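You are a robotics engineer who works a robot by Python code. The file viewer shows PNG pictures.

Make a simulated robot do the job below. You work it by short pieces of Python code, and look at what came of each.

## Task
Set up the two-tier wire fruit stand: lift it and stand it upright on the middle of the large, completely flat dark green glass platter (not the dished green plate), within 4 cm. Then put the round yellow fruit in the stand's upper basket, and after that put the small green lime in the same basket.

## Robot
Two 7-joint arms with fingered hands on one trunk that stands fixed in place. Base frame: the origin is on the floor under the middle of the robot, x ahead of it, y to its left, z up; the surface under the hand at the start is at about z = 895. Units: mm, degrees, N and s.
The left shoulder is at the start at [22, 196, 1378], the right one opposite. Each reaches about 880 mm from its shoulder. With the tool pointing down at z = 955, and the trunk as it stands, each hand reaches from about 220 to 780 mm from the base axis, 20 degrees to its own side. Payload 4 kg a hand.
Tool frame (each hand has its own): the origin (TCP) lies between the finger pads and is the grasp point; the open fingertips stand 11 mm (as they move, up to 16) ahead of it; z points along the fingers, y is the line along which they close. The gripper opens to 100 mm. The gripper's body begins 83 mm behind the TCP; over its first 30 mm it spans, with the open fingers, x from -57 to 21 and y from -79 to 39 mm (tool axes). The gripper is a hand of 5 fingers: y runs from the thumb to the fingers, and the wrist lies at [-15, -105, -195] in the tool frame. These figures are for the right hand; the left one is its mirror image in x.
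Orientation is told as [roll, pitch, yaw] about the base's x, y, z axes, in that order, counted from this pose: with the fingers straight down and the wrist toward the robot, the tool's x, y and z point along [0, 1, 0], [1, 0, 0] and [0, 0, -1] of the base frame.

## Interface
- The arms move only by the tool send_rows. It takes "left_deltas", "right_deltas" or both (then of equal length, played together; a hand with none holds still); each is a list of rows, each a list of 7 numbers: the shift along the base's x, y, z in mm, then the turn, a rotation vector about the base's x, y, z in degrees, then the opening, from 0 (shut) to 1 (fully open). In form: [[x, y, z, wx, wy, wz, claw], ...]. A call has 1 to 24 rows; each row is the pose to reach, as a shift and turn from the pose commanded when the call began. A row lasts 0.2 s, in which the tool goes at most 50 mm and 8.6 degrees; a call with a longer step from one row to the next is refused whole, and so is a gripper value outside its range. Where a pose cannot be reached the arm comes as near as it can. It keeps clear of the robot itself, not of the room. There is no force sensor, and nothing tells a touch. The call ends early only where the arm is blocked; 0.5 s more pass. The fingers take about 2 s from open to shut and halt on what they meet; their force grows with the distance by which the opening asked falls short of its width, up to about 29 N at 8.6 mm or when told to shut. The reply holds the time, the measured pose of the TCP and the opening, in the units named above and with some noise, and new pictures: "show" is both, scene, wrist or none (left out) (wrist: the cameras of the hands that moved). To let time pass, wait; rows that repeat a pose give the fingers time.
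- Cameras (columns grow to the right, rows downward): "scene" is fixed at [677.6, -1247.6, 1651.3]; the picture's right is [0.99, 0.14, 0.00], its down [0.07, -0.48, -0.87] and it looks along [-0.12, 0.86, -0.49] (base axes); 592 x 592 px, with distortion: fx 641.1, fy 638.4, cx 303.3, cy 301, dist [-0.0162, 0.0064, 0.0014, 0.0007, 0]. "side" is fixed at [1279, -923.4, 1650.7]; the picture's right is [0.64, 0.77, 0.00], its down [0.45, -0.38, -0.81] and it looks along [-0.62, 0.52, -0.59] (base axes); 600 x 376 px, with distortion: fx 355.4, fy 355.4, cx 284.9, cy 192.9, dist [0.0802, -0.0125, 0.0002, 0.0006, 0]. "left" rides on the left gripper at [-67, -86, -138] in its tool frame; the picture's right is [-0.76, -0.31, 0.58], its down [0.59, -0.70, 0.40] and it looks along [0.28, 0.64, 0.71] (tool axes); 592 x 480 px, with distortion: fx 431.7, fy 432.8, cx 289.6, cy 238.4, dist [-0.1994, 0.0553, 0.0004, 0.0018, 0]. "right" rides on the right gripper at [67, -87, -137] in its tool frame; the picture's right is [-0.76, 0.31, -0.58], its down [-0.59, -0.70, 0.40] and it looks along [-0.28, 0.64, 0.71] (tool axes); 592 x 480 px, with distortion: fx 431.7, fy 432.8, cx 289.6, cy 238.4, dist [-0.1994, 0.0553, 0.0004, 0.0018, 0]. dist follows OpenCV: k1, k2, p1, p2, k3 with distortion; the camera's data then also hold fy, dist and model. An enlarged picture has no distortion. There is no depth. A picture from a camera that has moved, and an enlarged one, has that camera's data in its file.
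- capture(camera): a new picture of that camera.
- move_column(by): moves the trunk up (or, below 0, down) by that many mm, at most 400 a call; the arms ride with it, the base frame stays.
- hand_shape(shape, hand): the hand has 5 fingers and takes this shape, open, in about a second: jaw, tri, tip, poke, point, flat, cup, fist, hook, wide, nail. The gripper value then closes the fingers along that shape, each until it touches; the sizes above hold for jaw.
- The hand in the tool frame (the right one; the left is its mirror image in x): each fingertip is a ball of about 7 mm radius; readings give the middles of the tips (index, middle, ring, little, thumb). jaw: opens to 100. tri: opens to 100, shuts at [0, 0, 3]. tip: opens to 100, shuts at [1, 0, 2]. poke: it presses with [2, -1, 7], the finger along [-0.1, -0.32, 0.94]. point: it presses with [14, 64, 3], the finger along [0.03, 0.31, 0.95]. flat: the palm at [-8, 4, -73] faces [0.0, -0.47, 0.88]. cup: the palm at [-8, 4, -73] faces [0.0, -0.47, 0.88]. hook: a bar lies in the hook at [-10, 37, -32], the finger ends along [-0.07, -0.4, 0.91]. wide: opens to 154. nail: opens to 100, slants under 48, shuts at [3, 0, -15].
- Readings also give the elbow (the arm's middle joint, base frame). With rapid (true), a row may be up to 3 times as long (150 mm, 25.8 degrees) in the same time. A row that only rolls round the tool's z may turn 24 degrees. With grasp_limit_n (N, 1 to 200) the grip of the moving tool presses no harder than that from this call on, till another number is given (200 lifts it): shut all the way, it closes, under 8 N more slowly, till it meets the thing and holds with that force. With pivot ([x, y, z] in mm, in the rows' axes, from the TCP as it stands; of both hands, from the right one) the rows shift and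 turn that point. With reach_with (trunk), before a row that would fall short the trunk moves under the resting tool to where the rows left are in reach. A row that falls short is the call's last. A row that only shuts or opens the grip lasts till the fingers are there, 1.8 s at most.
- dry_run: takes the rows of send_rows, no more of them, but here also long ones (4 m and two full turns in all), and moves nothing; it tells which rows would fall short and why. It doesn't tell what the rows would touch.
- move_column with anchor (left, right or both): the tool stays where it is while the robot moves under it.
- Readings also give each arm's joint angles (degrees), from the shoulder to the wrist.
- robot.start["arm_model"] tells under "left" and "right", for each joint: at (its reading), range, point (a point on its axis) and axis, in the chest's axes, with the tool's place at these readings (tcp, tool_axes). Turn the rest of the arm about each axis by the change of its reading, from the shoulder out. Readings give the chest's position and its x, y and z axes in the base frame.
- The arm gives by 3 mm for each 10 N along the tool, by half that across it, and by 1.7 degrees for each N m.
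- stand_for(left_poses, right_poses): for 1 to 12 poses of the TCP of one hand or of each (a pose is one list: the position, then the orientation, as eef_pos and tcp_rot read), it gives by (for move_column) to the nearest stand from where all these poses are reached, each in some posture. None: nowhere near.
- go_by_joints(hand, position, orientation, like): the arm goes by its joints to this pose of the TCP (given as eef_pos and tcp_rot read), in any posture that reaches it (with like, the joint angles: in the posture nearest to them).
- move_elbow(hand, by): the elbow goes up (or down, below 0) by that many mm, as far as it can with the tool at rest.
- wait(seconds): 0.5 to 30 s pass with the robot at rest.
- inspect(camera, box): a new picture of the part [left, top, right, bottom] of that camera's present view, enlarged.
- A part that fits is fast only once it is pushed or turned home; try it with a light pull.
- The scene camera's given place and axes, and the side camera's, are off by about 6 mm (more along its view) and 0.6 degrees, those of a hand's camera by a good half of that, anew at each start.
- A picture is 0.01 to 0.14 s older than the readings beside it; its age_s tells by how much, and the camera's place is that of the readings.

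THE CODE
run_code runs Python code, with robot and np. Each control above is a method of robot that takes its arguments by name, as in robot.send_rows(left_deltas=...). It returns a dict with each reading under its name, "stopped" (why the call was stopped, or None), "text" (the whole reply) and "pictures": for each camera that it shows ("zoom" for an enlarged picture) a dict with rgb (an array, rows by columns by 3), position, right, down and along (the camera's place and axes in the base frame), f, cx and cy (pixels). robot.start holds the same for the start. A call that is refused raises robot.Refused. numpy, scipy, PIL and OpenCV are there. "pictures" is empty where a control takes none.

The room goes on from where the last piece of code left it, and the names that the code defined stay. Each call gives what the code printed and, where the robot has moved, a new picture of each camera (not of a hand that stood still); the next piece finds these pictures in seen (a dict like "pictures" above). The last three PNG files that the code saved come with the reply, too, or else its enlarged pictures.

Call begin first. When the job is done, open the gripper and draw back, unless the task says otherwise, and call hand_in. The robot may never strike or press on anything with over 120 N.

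Request:
begin()

```text
The code runs in /workdir/runs/start0.
t: 0.0
left_eef_pos: [609.2, 13.2, 1282.9]
left_tcp_rot: [0.1, -0.1, 0.0]
left_opening: 99.8
left_shape: jaw
left_fingertips: [[-5.6, 54.7, 0.5], [11.6, 56.3, 3.6], [28.0, 58.1, 0.5], [42.8, 53.1, -21.2], [0.5, -58.2, 2.8]]
left_joint angles: [79.1, 16.2, -56.2, 87.4, 42.7, -99.5, 52.7]
left_elbow: [355.6, 266.8, 1328.0]
right_eef_pos: [461.3, -375.8, 1327.7]
right_tcp_rot: [-0.1, 0.2, 0.1]
right_opening: 100.0
right_shape: jaw
right_fingertips: [[6.2, 55.7, -0.1], [-11.1, 56.8, 4.0], [-28.0, 56.4, -0.9], [-43.2, 52.6, -21.1], [0.3, -57.9, 3.0]]
right_joint angles: [55.0, 71.5, -20.6, 113.7, 73.0, -95.1, 29.0]
right_elbow: [135.4, -515.2, 1336.9]
trunk travel left (down, up): [-575.0, 172.0]
chest position: [3.0, -0.4, 1378.3]
chest axes: [[1.0, -0.0001, -0.0078], [0.0001, 1.0, 0.0001], [0.0078, -0.0001, 1.0]]
at 0 s; pictures: scene, right, left, side
```

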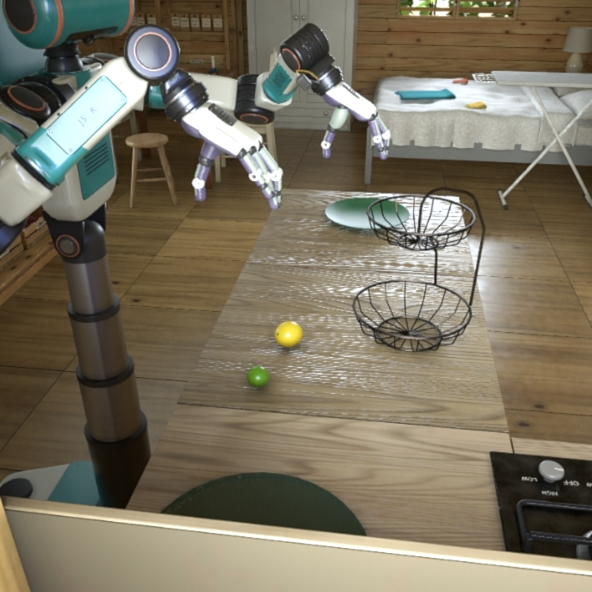

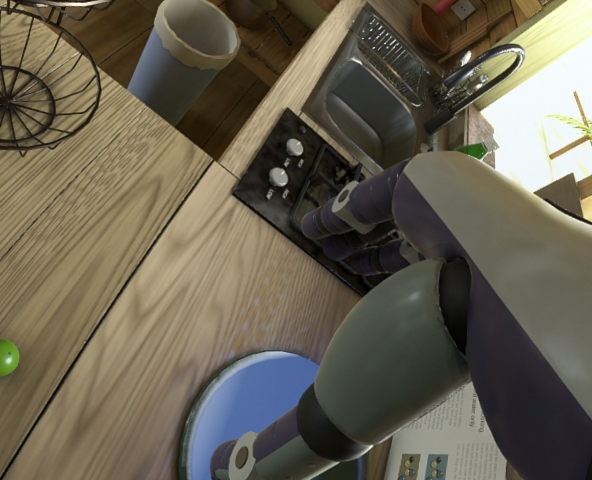

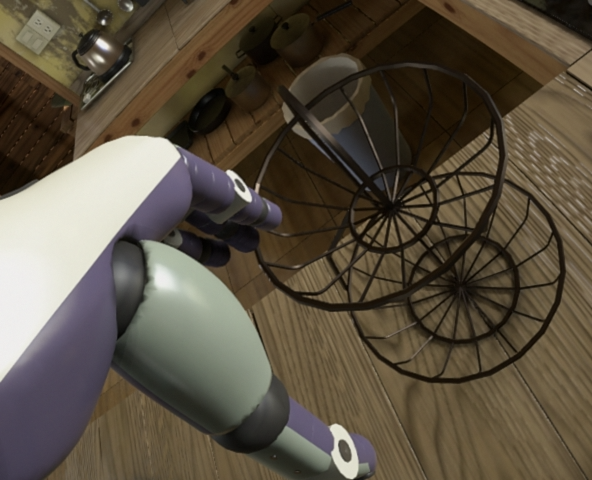

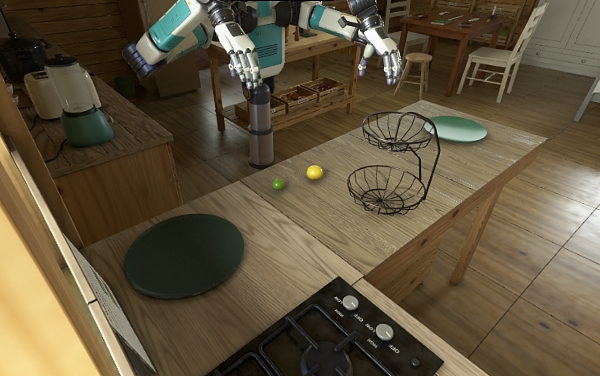

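```python
import numpy as np, json
from PIL import Image
S=robot.start
print(S.keys())
for k,v in S['pictures'].items():
    print(k,{a:(b if a!='rgb' else b.shape) for a,b in v.items()})
print(S['arm_model'])
z1=robot.inspect(camera='scene',box=[335,170,515,370])
z2=robot.inspect(camera='side',box=[330,95,460,225])
z3=robot.inspect(camera='side',box=[100,180,270,320])
for z in (z1,z2,z3):
    print({a:(b if a!='rgb' else b.shape) for a,b in z['pictures']['zoom'].items()})
```

```text
dict_keys(['stopped', 'text', 't', 'left_eef_pos', 'left_tcp_rot', 'left_opening', 'left_shape', 'left_fingertips', 'left_joint angles', 'left_elbow', 'right_eef_pos', 'right_tcp_rot', 'right_opening', 'right_shape', 'right_fingertips', 'right_joint angles', 'right_elbow', 'trunk travel left (down, up)', 'chest position', 'chest axes', 'pictures', 'arm_model'])
scene {'position': array([  677.6, -1247.6,  1651.3]), 'right': array([0.99  , 0.1411, 0.    ]), 'down': array([ 0.069 , -0.4838, -0.8725]), 'along': array([-0.1231,  0.8637, -0.4887]), 'f': 641.1, 'cx': 303.3, 'cy': 301.0, 'fy': 638.4, 'dist': array([-0.0162,  0.0064,  0.0014,  0.0007,  0.    ]), 'model': 'radial', 'age_s': 0.065, 'rgb': (592, 592, 3)}
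right {'position': array([ 377.3, -308.3, 1464.9]), 'right': array([ 0.3067, -0.7569,  0.577 ]), 'down': array([-0.7028, -0.5889, -0.3991]), 'along': array([ 0.6418, -0.2831, -0.7126]), 'f': 431.7, 'cx': 289.6, 'cy': 238.4, 'fy': 432.8, 'dist': array([-0.1994,  0.0553,  0.0004,  0.0018,  0.    ]), 'model': 'radial', 'age_s': 0.028, 'rgb': (480, 592, 3)}
left {'position': array([ 523. ,  -54.1, 1420.3]), 'right': array([-0.3071, -0.7573, -0.5764]), 'down': array([-0.7028,  0.5888, -0.3993]), 'along': array([ 0.6417,  0.2824, -0.713 ]), 'f': 431.7, 'cx': 289.6, 'cy': 238.4, 'fy': 432.8, 'dist': array([-0.1994,  0.0553,  0.0004,  0.0018,  0.    ]), 'model': 'radial', 'age_s': 0.027, 'rgb': (480, 592, 3)}
side {'position': array([1279. , -923.4, 1650.7]), 'right': array([0.6422, 0.7665, 0.    ]), 'down': array([ 0.4525, -0.3791, -0.8072]), 'along': array([-0.6187,  0.5184, -0.5903]), 'f': 355.4, 'cx': 284.9, 'cy': 192.9, 'fy': 355.4, 'dist': array([ 0.0802, -0.0125,  0.0002,  0.0006,  0.    ]), 'model': 'radial', 'age_s': 0.063, 'rgb': (376, 600, 3)}
{'left': {'at': [79.13, 16.23, -56.21, 87.44, 42.72, -99.46, 52.7], 'range': [[-66.0, 170.0], [-23.0, 147.0], [-147.0, 147.0], [2.0, 144.0], [-164.0, 164.0], [-115.0, 115.0], [-172.0, 172.0]], 'point': [[19.4, 125.4, 0.3], [19.4, 196.4, 0.3], [116.5, 225.1, -18.3], [353.2, 268.0, -46.5], [419.4, 198.0, -2.6], [500.1, 29.0, 103.9], [533.5, 29.0, 60.2]], 'axis': [[0.0, -1.0, 0.0001], [0.1882, 0.0001, 0.9821], [-0.943, -0.2794, 0.1807], [-0.0038, -0.534, -0.8454], [-0.3746, 0.7846, -0.494], [-0.6317, -0.606, -0.4835], [-0.6079, 0.0003, 0.794]], 'slides': [False, False, False, False, False, False, False], 'tcp': [606.8, 13.9, -90.3], 'tool_axes': [[0.0002, 1.0, -0.0002], [1.0, -0.0002, 0.0077], [0.0077, -0.0002, -1.0]]}, 'right': {'at':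 [54.97, 71.5, -20.56, 113.66, 73.05, -95.12, 28.97], 'range': [[-66.0, 170.0], [-23.0, 147.0], [-147.0, 147.0], [2.0, 144.0], [-164.0, 164.0], [-115.0, 115.0], [-172.0, 172.0]], 'point': [[19.4, -125.0, 0.3], [19.4, -196.0, 0.3], [46.2, -293.7, -18.4], [133.3, -518.1, -44.6], [215.0, -494.2, 18.2], [352.4, -390.3, 147.6], [385.8, -390.2, 103.9]], 'axis': [[0.0, -1.0, 0.0001], [-0.5736, -0.0001, -0.8191], [0.2599, -0.9483, -0.1819], [-0.5258, -0.297, 0.7971], [0.6376, 0.4827, 0.6004], [0.3853, -0.8747, 0.294], [0.6075, 0.0006, -0.7943]], 'slides': [False, False, False, False, False, False, False], 'tcp': [459.0, -375.1, -46.6], 'tool_axes': [[-0.0006, 1.0, 0.0003], [1.0, 0.0006, 0.0072], [0.0072, 0.0003, -1.0]]}}
{'position': array([  677.6, -1247.6,  1651.3]), 'right': array([0.99  , 0.1411, 0.    ]), 'down': array([ 0.069 , -0.4838, -0.8725]), 'along': array([-0.1231,  0.8637, -0.4887]), 'f': 1885.8, 'cx': -62.8, 'cy': 388.2, 'age_s': 0.065, 'rgb': (592, 592, 3)}
{'position': array([1279. , -923.4, 1650.7]), 'right': array([0.6422, 0.7665, 0.    ]), 'down': array([ 0.4525, -0.3791, -0.8072]), 'along': array([-0.6187,  0.5184, -0.5903]), 'f': 1035.8, 'cx': -15.6, 'cy': 283.1, 'age_s': 0.063, 'rgb': (377, 600, 3)}
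{'position': array([1279. , -923.4, 1650.7]), 'right': array([0.6422, 0.7665, 0.    ]), 'down': array([ 0.4525, -0.3791, -0.8072]), 'along': array([-0.6187,  0.5184, -0.5903]), 'f': 965.3, 'cx': 566.3, 'cy': 34.8, 'age_s': 0.063, 'rgb': (377, 600, 3)}
at 0 s; pictures: 002_zoom.png, 003_zoom.png, 004_zoom.png
```

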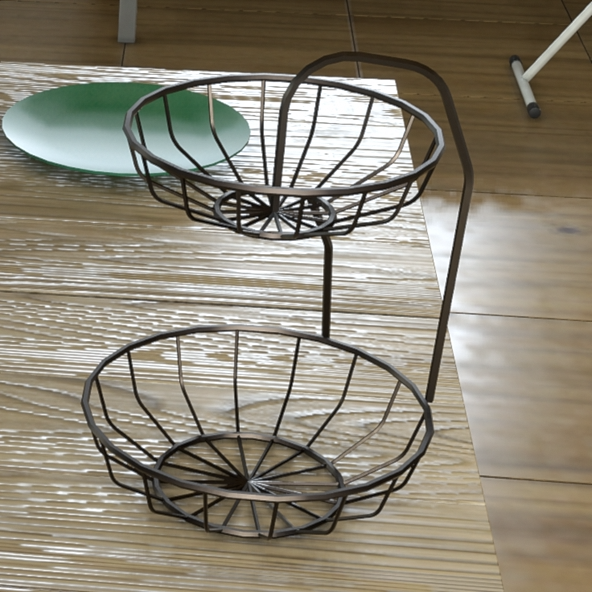

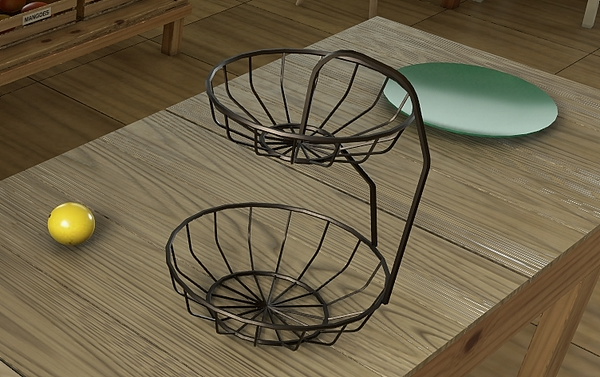

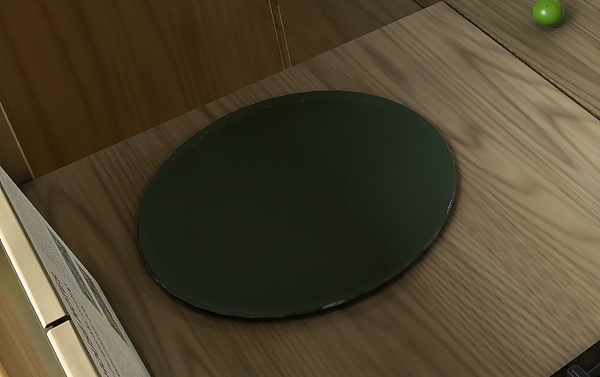

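```python
import cv2
from scipy.spatial.transform import Rotation as Rot
from scipy.optimize import least_squares
np.set_printoptions(precision=1,suppress=True,linewidth=160)
def KD(p):
    K=np.array([[p['f'],0,p['cx']],[0,p.get('fy',p['f']),p['cy']],[0,0,1.]])
    D=np.array(p.get('dist',np.zeros(5)),float)
    return K,D
def RM(p): return np.array([p['right'],p['down'],p['along']],float)
def ray(p,uv):
    K,D=KD(p)
    n=cv2.undistortPointsIter(np.array([[uv]],float),K,D,None,None,(3,100,1e-9))[0,0]
    d=RM(p).T@np.array([n[0],n[1],1.]); return np.array(p['position'],float),d/np.linalg.norm(d)
def proj(p,X):
    K,D=KD(p); X=np.atleast_2d(np.array(X,float))
    c=(X-p['position'])@RM(p).T
    uv,_=cv2.projectPoints(c,np.zeros(3),np.zeros(3),K,D)
    return uv[:,0,:]
def onz(p,uv,z):
    o,d=ray(p,uv); return o+d*(z-o[2])/d[2]
def tri(*obs):
    A=np.zeros((3,3));b=np.zeros(3);rs=[]
    for p,uv in obs:
        o,d=ray(p,uv);M=np.eye(3)-np.outer(d,d);A+=M;b+=M@o;rs.append((o,M))
    X=np.linalg.solve(A,b)
    return X,np.array([np.linalg.norm(M@(X-o)) for o,M in rs])
P0=S['pictures'];Z1,Z2,Z3=[z['pictures']['zoom'] for z in (z1,z2,z3)]
print('low ctr',tri((Z1,(249,484)),(Z2,(267,304)),(P0['left'],(460,287)),(P0['right'],(7,101))))
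print('up ctr',tri((Z1,(274,211)),(Z2,(298,139)),(P0['left'],(392,207))))
print('bar foot',tri((Z1,(430,400)),(Z2,(386,303))))
print('bar top',tri((Z1,(352,56)),(Z2,(346,53))))
print('bar knee',tri((Z1,(468,180)),(Z2,(427,163))))
print('2nd foot',tri((Z1,(326,336)),(Z2,(374,245))))
print('2nd knee',tri((Z1,(328,245)),(Z2,(372,185))))
print('lemon',tri((P0['scene'],(289,334)),(P0['side'],(315,172.5))))
print('lime',tri((P0['scene'],(258,377)),(P0['side'],(278.5,184)),(P0['right'],(2,357))))
pts=[(140,235),(165,165),(230,112),(320,91),(400,105),(445,145),(456,185),(440,230),(390,280),(330,305),(260,316),(190,303),(152,272)]
W=np.array([onz(Z3,u,905) for u in pts])
def fitc(W):
    r=least_squares(lambda q:np.hypot(W[:,0]-q[0],W[:,1]-q[1])-q[2],[W[:,0].mean(),W[:,1].mean(),100]);return r.x,r.fun
print(fitc(W))
W=np.array([onz(P0['scene'],u,905) for u in [(162,512),(190,490),(225,476),(262,472),(300,478),(335,496),(358,518),(366,534)]]);print(fitc(W))
```

```text
low ctr (array([745.4, -35.8, 905.7]), array([6.5, 2.4, 4.3, 5.3]))
up ctr (array([ 741.4,  -35. , 1124.3]), array([2.6, 2.1, 4.1]))
bar foot (array([867.3,  -1.8, 962.8]), array([2.4, 2.4]))
bar top (array([ 779.3,  -45. , 1238. ]), array([2.1, 2.1]))
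bar knee (array([ 870. ,   -6.2, 1140.5]), array([1.6, 1.6]))
2nd foot (array([794.8,  85.4, 964.8]), array([2.8, 2.8]))
2nd knee (array([ 786.5,   59.8, 1053.7]), array([3.3, 3.3]))
lemon (array([ 485.1, -109.3,  921.5]), array([2.3, 2.3]))
lime (array([ 456. , -265.2,  921.3]), array([6.4, 1.4, 5.3]))
(array([ 529.8, -667.1,  165.3]), array([-1.9, -2.3,  3.7,  0.7, -1.2, -2.3,  0.6,  0.6,  1.9, -1. , -0.2,  1.3,  0.3]))
(array([ 524.1, -662.1,  164.8]), array([-0.7,  0.5,  0.7, -0. , -0.3, -1.1,  1. , -0.1]))
at 0 s; pictures: none, as the robot has not moved
```

```python
z4=robot.inspect(camera='scene',box=[400,175,500,275])
z5=robot.inspect(camera='side',box=[375,100,455,165])
z6=robot.inspect(camera='left',box=[240,50,520,320])
Z4,Z5,Z6=[z['pictures']['zoom'] for z in (z4,z5,z6)]
```

```text
at 0 s; pictures: 005_zoom.png, 006_zoom.png, 007_zoom.png
```

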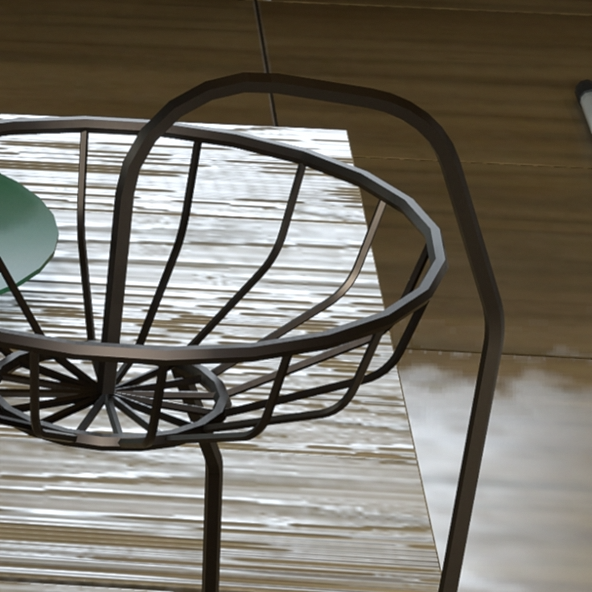

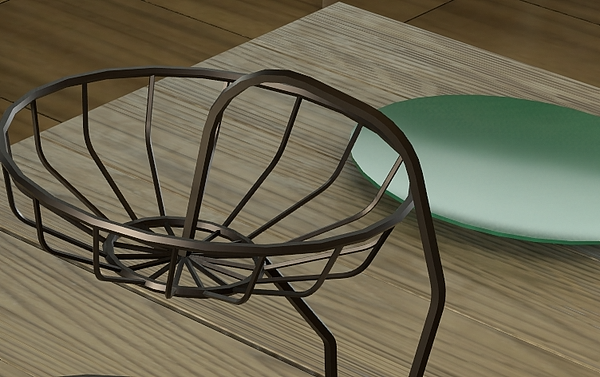

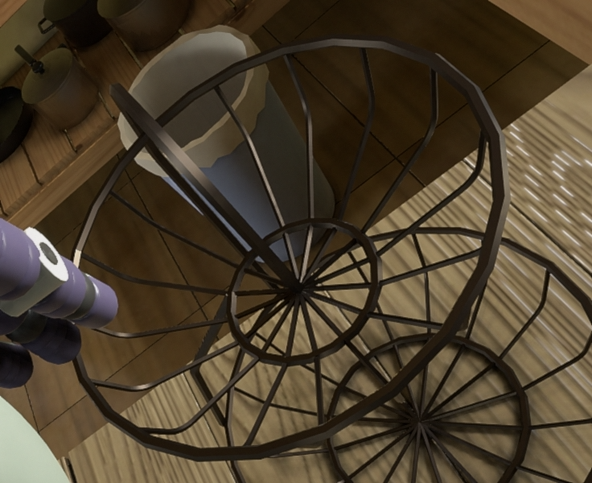

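```python
c4=[(110,360),(118,260),(126,185),(143,143),(170,112),(210,90),(255,82),(320,90),(385,102),(420,120),(445,150),(470,235),(494,315),(488,380),(450,585)]
c5=[(188,240),(200,180),(211,128),(222,100),(243,82),(268,77),(295,81),(340,102),(380,123),(405,150),(417,180),(428,240),(438,290),(430,335),(416,372)]
c6=[(290,280),(240,225),(185,165),(150,130),(119,93)]
def poly_d(P,q):
    P=np.array(P,float);a=P[:-1];b=P[1:];t=np.clip(((q-a)*(b-a)).sum(1)/((b-a)**2).sum(1),0,1)
    return np.linalg.norm(a+t[:,None]*(b-a)-q,axis=1).min()
def onplane(p,uv,X0,n):
    o,d=ray(p,uv);return o+d*((X0-o)@n)/(d@n)
for az in (10,14,18):
    a=np.radians(az);u=np.array([np.cos(a),np.sin(a),0]);n=np.array([-u[1],u[0],0]);X0=np.array([742,-36,0.])
    A=np.array([onplane(Z4,c,X0,n) for c in c4]);B=np.array([onplane(Z5,c,X0,n) for c in c5])
    print(az);print(np.c_[(A-X0)@u,A[:,2],(B-X0)@u,B[:,2]].T)
    print(proj(Z6,A).T)
# rims
def fitring(obs,x0):
    def f(q):
        r=[]
        for p,uvs in obs:
            for uv in uvs:
                X=onz(p,uv,q[2]);r.append(np.hypot(X[0]-q[0],X[1]-q[1])-q[3])
        return r
    r=least_squares(f,x0);return r.x,r.fun
print(fitring([(Z1,[(128,125),(150,96),(200,82),(265,77),(370,92),(415,110),(439,140),(425,168),(380,186),(300,192),(220,184),(160,165)]),(Z2,[(210,85),(230,61),(280,52),(325,54),(390,80),(412,112),(385,133),(330,140),(270,131),(225,108)]),(Z6,[(77,262),(120,170),(215,82),(335,43),(440,60),(490,125),(501,205),(460,320),(360,420),(260,454),(150,445),(90,390)])],[742,-36,1170,110]))
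print(fitring([(Z1,[(86,395),(110,360),(160,337),(240,328),(330,341),(400,377),(429,425),(400,470),(330,492),(250,495),(160,477),(100,440)]),(Z2,[(168,250),(190,220),(240,206),(300,211),(350,232),(387,275),(370,310),(320,327),(260,324),(200,297)])],[742,-36,960,130]))
```

```text
10
[[  -2.7   -3.3   -3.     1.4    9.4   22.    36.6   58.6   80.8   93.3  103.1  115.7  127.9  129.2  126.5]
 [1135.9 1172.5 1199.3 1214.1 1224.8 1232.2 1234.8 1231.8 1227.4 1221.  1210.4 1180.  1150.7 1126.6 1047.5]
 [   1.9    1.8    2.1    4.8   13.6   25.5   39.2   63.2   84.4   99.2  108.3  120.9  131.9  134.2  132.7]
 [1128.6 1163.6 1192.9 1209.1 1221.4 1227.4 1229.2 1225.  1220.3 1210.6 1197.6 1169.3 1145.5 1120.7 1098.4]]
[[302.1 270.2 242.4 220.3 197.6 173.4 153.9 135.4 120.3 117.2 121.3 143.6 161.9 182.  242.8]
 [283.  246.6 215.2 191.6 168.7 145.6 128.2 113.6 102.1 101.3 107.6 133.8 155.5 177.2 242.2]]
14
[[  -2.8   -3.3   -3.     1.4    9.6   22.4   37.4   59.9   82.7   95.6  105.7  118.7  131.3  132.6  129.9]
 [1136.  1172.6 1199.4 1214.  1224.5 1231.7 1233.9 1230.3 1225.3 1218.6 1207.6 1176.7 1146.8 1122.4 1042.8]
 [   1.9    1.8    2.     4.7   13.3   25.    38.4   62.    82.9   97.5  106.5  119.   130.   132.2  130.7]
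 [1128.5 1163.5 1192.9 1209.  1221.  1226.6 1228.  1223.1 1217.7 1207.5 1194.1 1165.2 1140.7 1115.6 1093.2]]
[[302.4 270.5 242.7 220.1 196.5 171.  150.1 129.8 113.  109.1 112.7 134.6 152.5 172.7 234.3]
 [282.7 246.2 214.8 191.8 170.1 148.8 133.5 121.6 112.6 112.9 120.  146.4 168.3 189.5 252.5]]
18
[[  -2.9   -3.4   -3.1    1.4    9.8   23.    38.4   61.6   85.2   98.6  109.   122.5  135.6  137.   134.1]
 [1136.1 1172.7 1199.5 1214.  1224.3 1231.1 1232.9 1228.8 1223.1 1216.  1204.7 1173.2 1142.7 1118.1 1037.9]
 [   1.9    1.8    2.     4.6   13.    24.6   37.8   61.1   81.8   96.3  105.3  117.7  128.7  131.   129.4]
 [1128.4 1163.4 1192.8 1208.8 1220.6 1225.9 1226.9 1221.3 1215.2 1204.5 1190.7 1161.2 1136.1 1110.7 1088.1]]
[[302.7 270.9 243.1 220.  195.4 168.6 146.2 123.9 105.6 100.8 103.9 125.3 142.8 163.2 225.6]
 [282.3 245.8 214.3 192.  171.5 152.2 138.9 129.9 123.4 125.  132.7 159.4 181.5 202.1 263.2]]
(array([ 743.7,  -34.2, 1180.5,  103.8]), array([  4.1,   8. ,   6.4,   6.1,   2.1,   0.4,  -4.6,  -4.9,  -4.1,  -3.9,   0.3,   3.9,  -0.4,  -3.7,  -8.3,  -6.6, -12.4,  -3.2,   1.5,   5.2,   6.3,
         1.8,   3. ,   4.6,   4.2,   0.8,   0.8,  -2.6,  -3.3,  -2.5,  -0.4,  -1.1,   1.1,   1.6]))
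(array([740.8, -30.4, 963.9, 123.6]), array([ 2.2,  3.1,  4.4,  5. ,  5.1,  0.8, -1.2, -2.7, -5.7, -4.4,  0.6,  3.1,  1.1, -2.6, -5.6, -6.2, -7. , -1.2,  1.3,  3.5,  5.4,  1.1]))
at 0 s; pictures: none, as the robot has not moved
```

```python
R0=np.array([[0,1,0],[1,0,0],[0,0,-1.]]).T
def rpy2R(r): return Rot.from_euler('xyz',r,degrees=True).as_matrix()@R0
def R2rpy(R): return Rot.from_matrix(R@R0.T).as_euler('xyz',degrees=True)
last=dict(S)
CMD={h:[np.array(S[h+'_eef_pos'],float),rpy2R(S[h+'_tcp_rot'])] for h in ('left','right')}
GR={'left':1.0,'right':1.0}
def sync(r,hs=('left','right')):
    for h in hs: CMD[h]=[np.array(r[h+'_eef_pos'],float),rpy2R(r[h+'_tcp_rot'])]
def rep(r,h):
    print(h,'t',r['t'],'pos',r[h+'_eef_pos'],'rot',r[h+'_tcp_rot'],'open',r[h+'_opening'],'q',r[h+'_joint angles'],'elb',r[h+'_elbow'],'stopped',r['stopped'])
def mkrows(h,p,R,g,step=35,astep=6,ease=False):
    p0,Ra=CMD[h];dp=np.array(p,float)-p0;rv=Rot.from_matrix(R@Ra.T).as_rotvec(degrees=True)
    n=max(1,int(np.ceil(max(np.linalg.norm(dp)/step,np.linalg.norm(rv)/astep)*(1.57 if ease else 1))))
    s=np.arange(1,n+1)/n
    if ease: s=(1-np.cos(np.pi*s))/2
    return [(p0+dp*t,Rot.from_rotvec(rv*t,degrees=True).as_matrix()@Ra,g) for t in s]
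def play(h,poses,show=None,**kw):
    global last
    for i in range(0,len(poses),24):
        ch=poses[i:i+24];p0,Ra=CMD[h]
        rows=[[*map(float,p-p0),*map(float,Rot.from_matrix(R@Ra.T).as_rotvec(degrees=True)),float(g)] for p,R,g in ch]
        a={h+'_deltas':rows,**kw}
        if show and i+24>=len(poses): a['show']=show
        r=robot.send_rows(**a);last=r
        CMD[h]=[ch[-1][0].copy(),ch[-1][1].copy()];GR[h]=ch[-1][2]
        err=np.linalg.norm(np.array(r[h+'_eef_pos'])-CMD[h][0])
        if r['stopped'] or err>12:
            print('!! short',err,r['text']);sync(r,(h,));break
    rep(r,h);return r
def move(h,p=None,R=None,g=None,step=35,astep=6,ease=False,show=None,**kw):
    p=CMD[h][0] if p is None else p;R=CMD[h][1] if R is None else R;g=GR[h] if g is None else g
    return play(h,mkrows(h,p,R,g,step,astep,ease),show,**kw)
def dry(h,plist):
    p0,Ra=CMD[h]
    rows=[[*map(float,np.array(p)-p0),*map(float,Rot.from_matrix(R@Ra.T).as_rotvec(degrees=True)),GR[h]] for p,R in plist]
    r=robot.dry_run(**{h+'_deltas':rows});print(r['text']);return r
def Rgrip(az,pit,sgn=-1):
    # pit: lean of fingers from straight down toward azimuth az; sgn=-1: tool y to the right
    a=np.radians(az);u=np.array([np.cos(a),np.sin(a),0]);n=np.array([-u[1],u[0],0]);t=np.radians(pit)
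    z=u*np.sin(t)+np.array([0,0,-np.cos(t)]);y=sgn*n;return np.c_[np.cross(y,z),y,z]
r=move('left',[480,300,1350])
for sgn in (-1,1):
  for pit in (35,45,55):
    R=Rgrip(12,pit,sgn);G=np.array([752,-34,1221.]);R2=Rgrip(-43,pit,sgn)
    print('---',sgn,pit,R2rpy(R))
    dry('right',[(G-100*R[:,2],R),(G,R),(G+[0,0,60],R),([535,-672,1290],R2),([535,-672,1232],R2)])
```

```text
left t 2.5 pos [479.8, 300.1, 1349.6] rot [0.1, -0.1, -0.1] open 99.8 q [73.3, 62.5, -37.0, 114.8, 70.8, -100.9, 39.5] elb [196.4, 490.7, 1349.4] stopped None
--- -1 35 [ 35.   0. -78.]
every row is in reach
right fingertips at the last pose, as now bent (base frame): [[501.0, -715.0, 1236.0], [491.0, -709.0, 1223.0], [479.0, -697.0, 1216.0], [464.0, -678.0, 1225.0], [576.0, -630.0, 1230.0]]
--- -1 45 [ 45.   0. -78.]
every row is in reach
right fingertips at the last pose, as now bent (base frame): [[501.0, -715.0, 1236.0], [492.0, -710.0, 1222.0], [482.0, -700.0, 1212.0], [466.0, -679.0, 1217.0], [576.0, -631.0, 1230.0]]
--- -1 55 [ 55.   0. -78.]
every row is in reach
right fingertips at the last pose, as now bent (base frame): [[500.0, -714.0, 1237.0], [494.0, -711.0, 1221.0], [484.0, -702.0, 1209.0], [468.0, -682.0, 1209.0], [577.0, -631.0, 1230.0]]
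--- 1 35 [-35.   0. 102.]
every row is in reach
right fingertips at the last pose, as now bent (base frame): [[569.0, -628.0, 1229.0], [582.0, -638.0, 1235.0], [591.0, -645.0, 1248.0], [588.0, -649.0, 1274.0], [497.0, -715.0, 1229.0]]
--- 1 45 [-45.   0. 102.]
every row is in reach
right fingertips at the last pose, as now bent (base frame): [[569.0, -628.0, 1228.0], [582.0, -637.0, 1237.0], [588.0, -643.0, 1252.0], [583.0, -643.0, 1277.0], [497.0, -715.0, 1230.0]]
--- 1 55 [-55.   0. 102.]
every row is in reach
right fingertips at the last pose, as now bent (base frame): [[570.0, -629.0, 1227.0], [581.0, -636.0, 1239.0], [586.0, -641.0, 1255.0], [577.0, -638.0, 1280.0], [497.0, -716.0, 1230.0]]
at 2 s; pictures: scene, left, side
```

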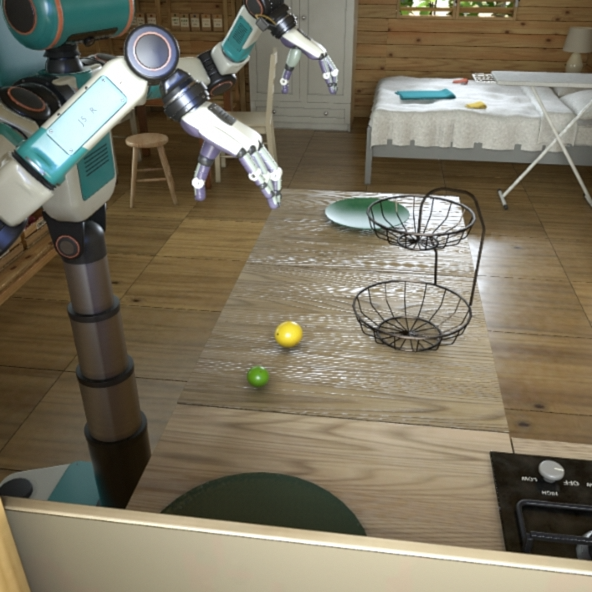

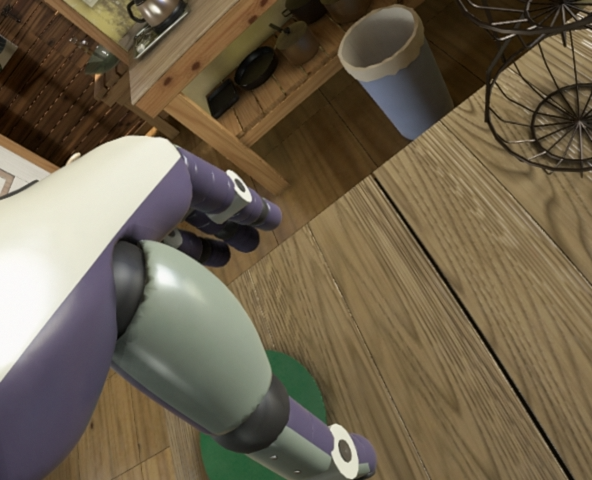

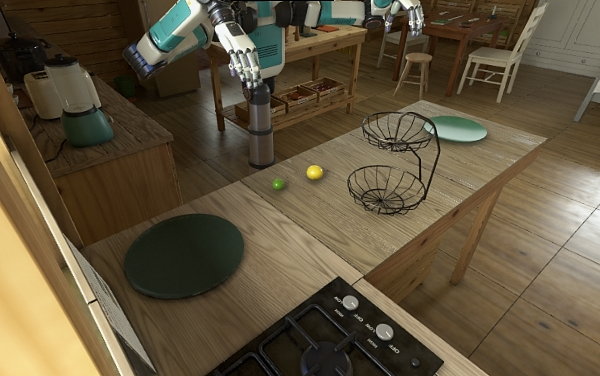

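```python
L1=seen['left']
for uv in [(85,247),(240,181),(110,295),(152,376),(338,277),(365,278)]: print(uv,onz(P0['side'],uv,895))
for uv in [(0,497),(592,560)]: print([onz(P0['scene'],uv,z) for z in (1100,1150,1200,1300)])
print(tri((P0['scene'],(2,497)),(P0['side'],(0,135))))
r=move('right',[400,-520,1328],rpy2R([0,0,-55]))
```

```text
(85, 247) [ 316.8 -879.8  895. ]
(240, 181) [ 320.  -340.7  895. ]
(110, 295) [ 538.3 -883.4  895. ]
(152, 376) [ 803.6 -885.6  895. ]
(338, 277) [ 875.  -397.3  895. ]
(365, 278) [ 923.5 -343.9  895. ]
[array([ 260.9, -776.1, 1100. ]), array([ 298.7, -818.9, 1150. ]), array([ 336.5, -861.7, 1200. ]), array([ 412.1, -947.2, 1300. ])]
[array([ 907.7, -770. , 1100. ]), array([ 886.8, -813.3, 1150. ]), array([ 866. , -856.6, 1200. ]), array([ 824.2, -943.2, 1300. ])]
(array([ 406.9, -937.1, 1301. ]), array([8.7, 8.7]))
right t 5.0 pos [400.7, -519.7, 1327.0] rot [0.0, -0.1, -54.9] open 100.0 q [46.5, 88.6, -19.4, 112.7, 62.1, -104.1, 67.6] elb [55.6, -539.3, 1380.9] stopped None
at 5 s; pictures: scene, right, side
```

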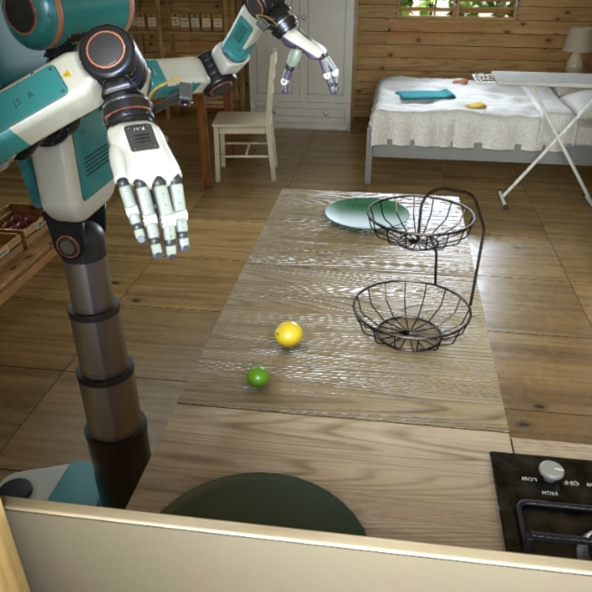

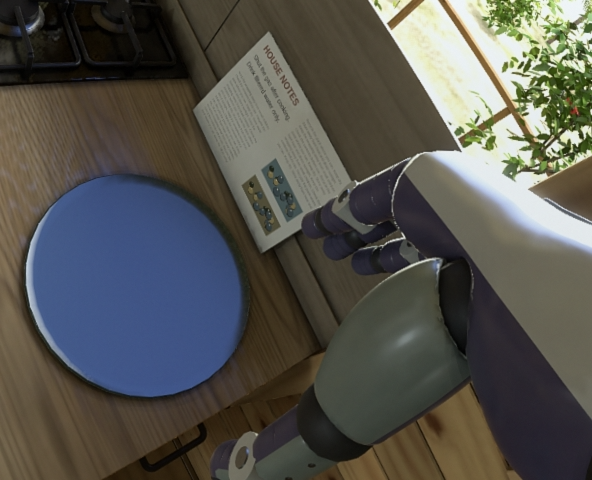

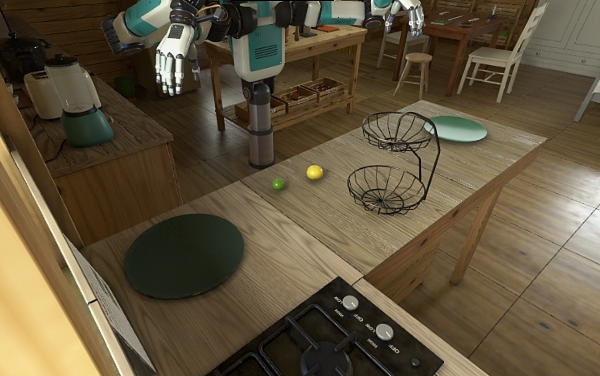

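```python
R1=seen['right']
za=robot.inspect(camera='right',box=[10,160,270,410]);zb=robot.inspect(camera='right',box=[180,20,370,260])
ZA=za['pictures']['zoom']
```

```text
at 5 s; pictures: 018_zoom.png, 019_zoom.png
```

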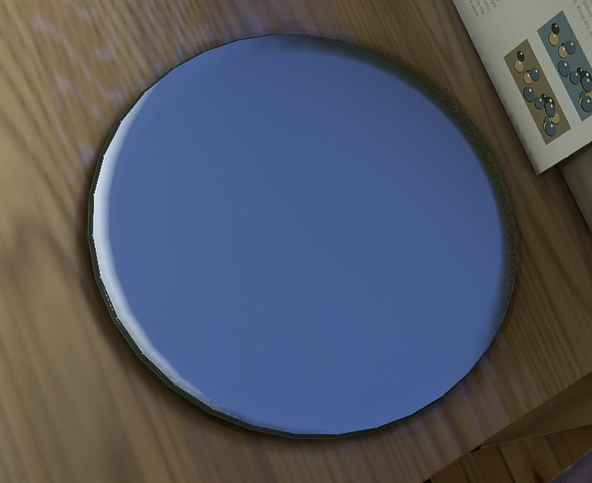

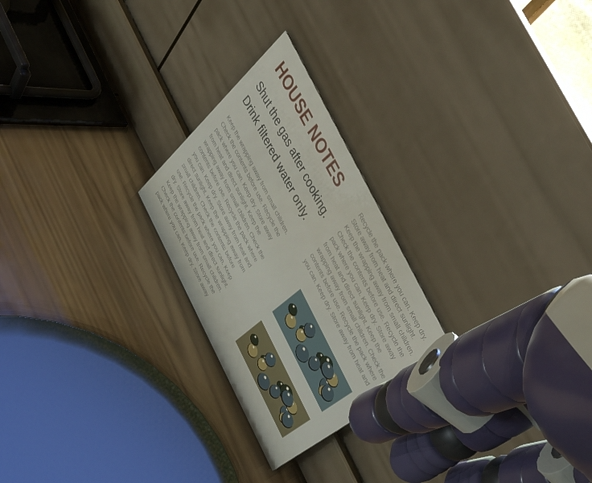

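```python
pa=[(91,234),(103,156),(145,92),(210,49),(290,34),(370,50),(440,90),(495,155),(516,235),(505,310),(470,372),(410,416),(337,434),(255,425),(175,389),(118,320)]
for z in (900,905,910): print(z,fitc(np.array([onz(ZA,u,z) for u in pa]))[0],fitc(np.array([onz(Z3,u,z) for u in pts]))[0])
RG=Rgrip(12,45);G=np.array([752,-34,1221.])
r=move('right',[500,-250,1370],rpy2R([20,0,-70]))
r=move('right',G-170*RG[:,2],RG)
```

```text
900 [ 529.1 -671.4  167.3] [ 524.8 -665.4  166.4]
905 [ 528.  -669.1  165.8] [ 529.8 -667.1  165.3]
910 [ 526.9 -666.8  164.3] [ 534.8 -668.8  164.1]
right t 7.3 pos [500.9, -249.0, 1371.0] rot [20.3, 0.0, -70.3] open 100.0 q [115.5, 51.9, -90.1, 115.8, 71.0, -112.2, 130.9] elb [236.1, -445.3, 1477.5] stopped None
right t 9.3 pos [635.2, -59.0, 1341.9] rot [44.9, -0.1, -78.1] open 100.0 q [110.2, 18.4, -100.8, 92.2, 54.9, -100.5, 162.1] elb [336.2, -276.4, 1485.7] stopped None
at 9 s; pictures: scene, right, side
```

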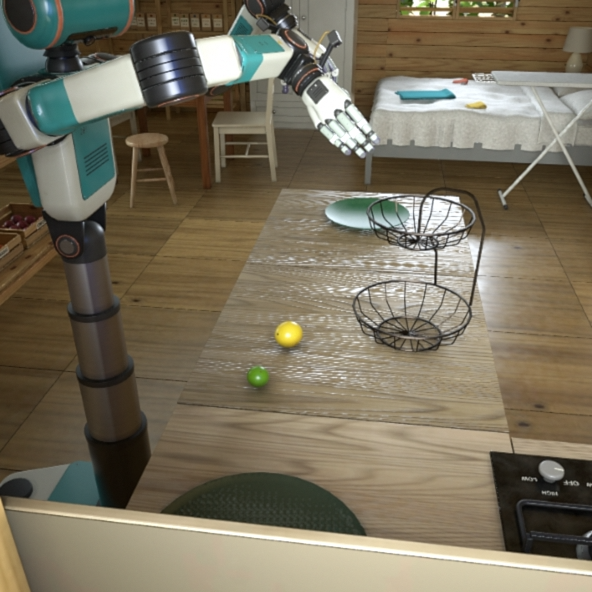

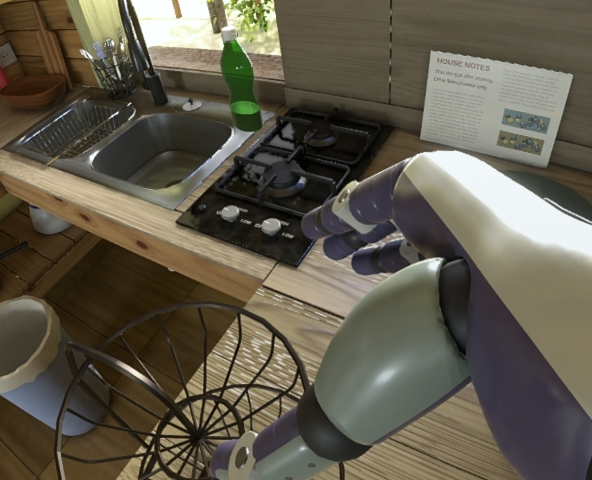

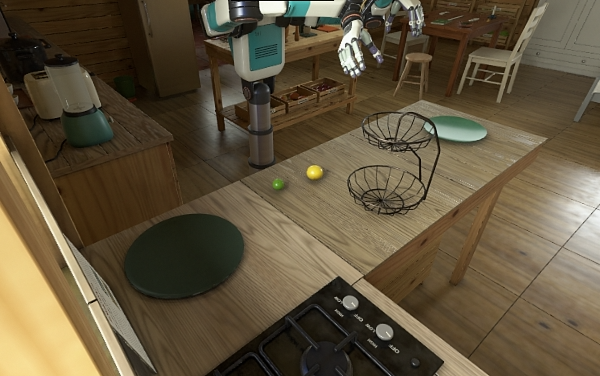

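```python
R2=seen['right']
zc=robot.inspect(camera='right',box=[40,285,320,480]);ZC=zc['pictures']['zoom']
r=move('right',G-90*RG[:,2],RG,step=25)
zd=robot.inspect(camera='right',box=[30,220,370,480]);ZD=zd['pictures']['zoom']
```

```text
right t 11.3 pos [690.6, -46.8, 1287.0] rot [45.1, -0.1, -78.3] open 100.0 q [103.9, 12.8, -104.0, 78.9, 50.1, -92.4, 160.3] elb [359.5, -246.8, 1449.8] stopped None
at 11 s; pictures: scene, right, side, 023_zoom.png, 025_zoom.png
```

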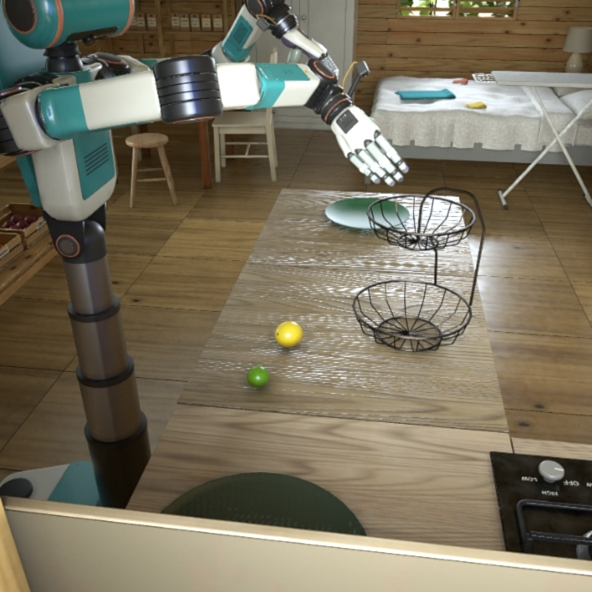

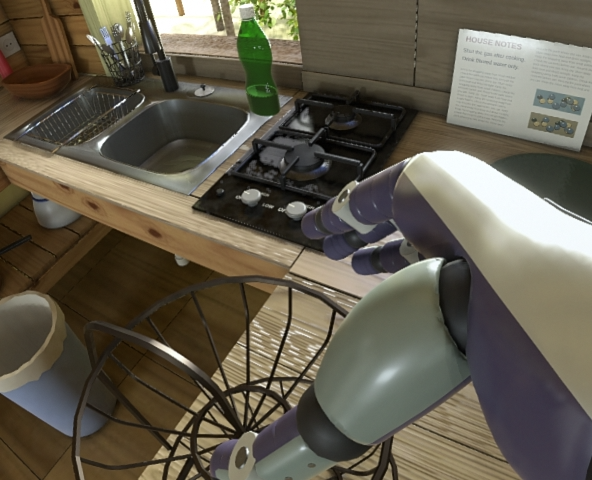

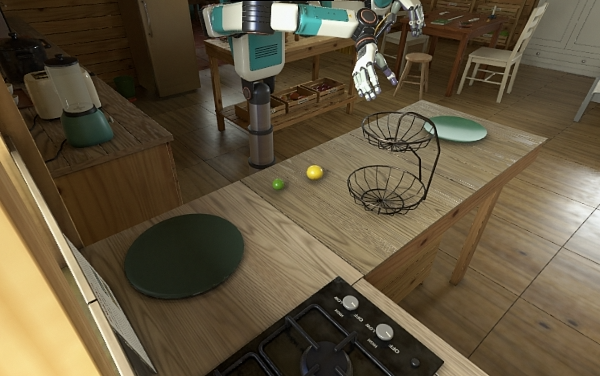

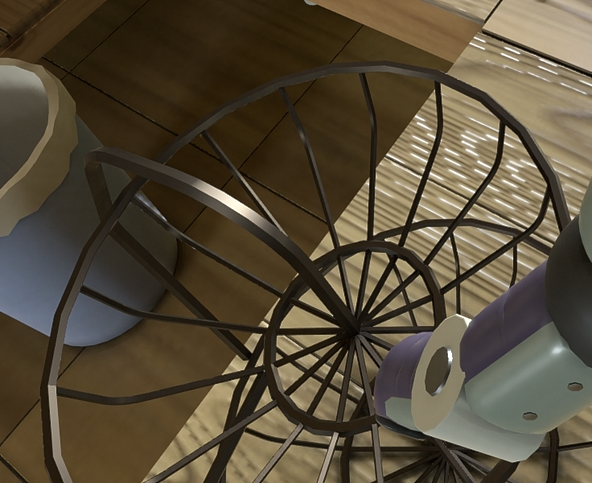

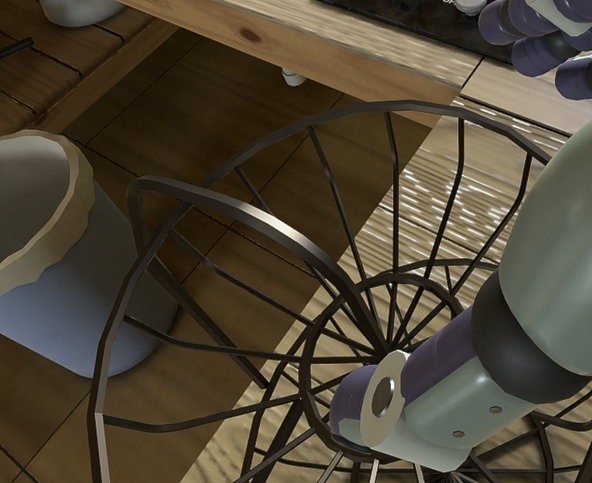

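```python
print('up ctr',tri((ZC,(355,331)),(Z6,(300,290))))
print('foot',tri((ZC,(247,357)),(ZD,(264,387)),(Z1,(430,400))))
prof=np.array([(0,1128),(0,1165),(0,1196),(3,1211),(11,1223),(24,1229),(38,1231),(61,1227),(83,1222),(97,1213),(106,1201),(119,1172),(131,1144),(132,1119),(131,1045),(130,963)],float)
def arch(q):
    a=np.radians(q[3]);u=np.array([np.cos(a),np.sin(a),0]);return np.array([q[0],q[1],q[2]])+prof[:,:1]*u+prof[:,1:]*np.array([0,0,1.])
cC=[(345,318),(315,280),(280,244),(245,218),(200,191),(160,174),(120,159),(98,156),(99,190),(110,225),(180,290),(240,350)]
cD=[(378,345),(352,298),(320,264),(285,236),(245,213),(200,197),(160,184),(138,186),(138,220),(148,258),(205,322),(260,382)]
obs=[(ZC,cC,1),(ZD,cD,1),(Z6,c6,1),(Z4,c4,.3),(Z5,c5,.3)]
def f(q):
    A=arch(q);r=[]
    for p,cs,w in obs:
        P=proj(p,A);sc=np.linalg.norm(A[4]-p['position'])/p['f']
        r+=[w*sc*poly_d(P,np.array(c,float)) for c in cs]
    return r
res=least_squares(f,[742,-36,0,12]);print(res.x,res.fun);QA=res.x
def overlay(p,X,name,col=(255,0,0),closed=False):
    im=p['rgb'].copy()
    for uv in proj(p,X):
        if np.abs(uv).max()<5000: cv2.circle(im,tuple(int(round(v)) for v in uv),3,col,-1)
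    Image.fromarray(im).save(name)
overlay(ZD,arch(QA),'o1.png');overlay(Z6,arch(QA),'o2.png');overlay(Z4,arch(QA),'o3.png')
```

```text
up ctr (array([ 741.3,  -32.7, 1128.9]), array([0.7, 0.7]))
foot (array([867.3,  -7.3, 969.6]), array([2.3, 1.1, 2. ]))
[744.3 -32.9   4.6   8.5] [0.3 0.4 0.6 0.7 1.1 2.3 4.  3.4 2.  1.5 1.9 3.6 0.7 0.4 3.  2.5 1.  0.  1.8 0.2 2.  1.4 2.8 3.9 0.2 0.4 0.  0.1 3.3 1.5 1.6 1.6 1.  0.3 0.  0.3 0.3 0.1 0.2
 0.5 1.3 1.4 1.7 2.1 1.6 0.6 0.5 0.1 1.  1.8 2.2 2.2 2.  1.5 1.2 1.1 0.6 0.1 0.5]
at 11 s; pictures: o1.png, o2.png, o3.png
```

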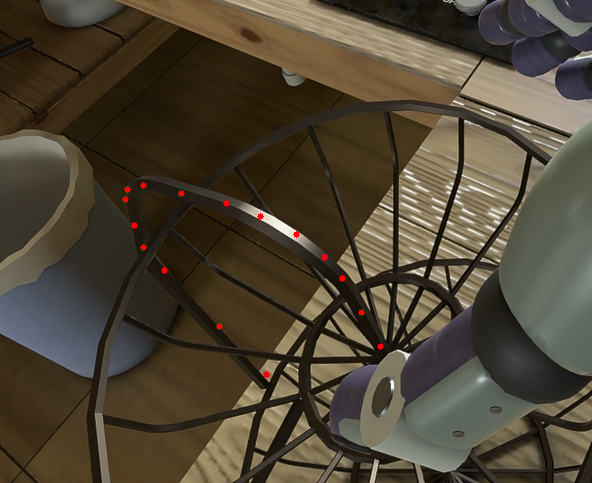

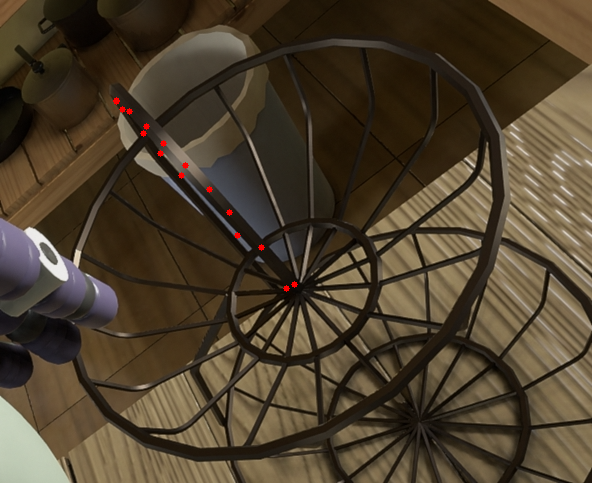

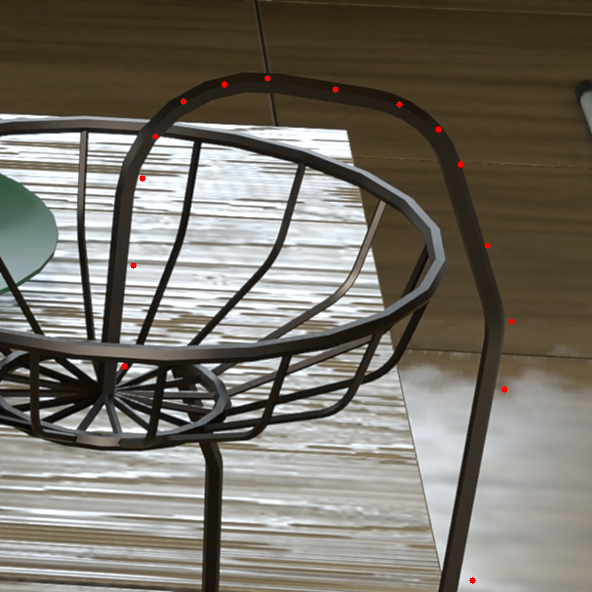

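```python
AZ=11;uA=np.array([np.cos(np.radians(AZ)),np.sin(np.radians(AZ)),0]);C0=np.array([743,-33,0.])
G=C0+12*uA+[0,0,1223];RG=Rgrip(AZ,45);print(G)
r=move('right',G-40*RG[:,2],RG,step=20,g=0.7)
r=move('right',G,RG,step=10,g=0.6)
r=move('right',G,RG,g=0.35)
ze=robot.inspect(camera='right',box=[130,200,420,440]);ZE=ze['pictures']['zoom']
overlay(ZE,np.r_[arch([743,-33,3.5,11]),[G]],'o1.png')
zf=robot.inspect(camera='scene',box=[370,150,490,270]);Image.fromarray(zf['pictures']['zoom']['rgb']).save('o2.png')
zf=robot.inspect(camera='side',box=[360,80,460,160]);Image.fromarray(zf['pictures']['zoom']['rgb']).save('o3.png')
print(r['right_fingertips'])
```

```text
[ 754.8  -30.7 1223. ]
right t 12.4 pos [726.8, -33.8, 1251.0] rot [44.9, 0.0, -79.2] open 69.2 q [99.3, 6.4, -105.7, 65.3, 48.7, -86.8, 158.1] elb [366.4, -202.6, 1423.2] stopped None
right t 13.9 pos [754.3, -30.2, 1223.7] rot [44.9, 0.0, -79.2] open 61.6 q [95.1, 1.7, -106.0, 53.8, 46.8, -81.4, 155.0] elb [366.3, -176.2, 1395.6] stopped None
right t 15.4 pos [754.2, -30.2, 1224.1] rot [45.0, -0.1, -79.2] open 35.6 q [95.1, 1.8, -106.0, 53.9, 46.8, -81.5, 155.1] elb [366.3, -176.2, 1395.6] stopped None
[[5.7, 24.2, 3.7], [-11.2, 23.1, 3.0], [-26.7, 25.3, 0.1], [-43.1, 27.0, -11.8], [-0.1, -23.9, 1.6]]
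at 15 s; pictures: scene, right, side, o1.png, o2.png, o3.png
```

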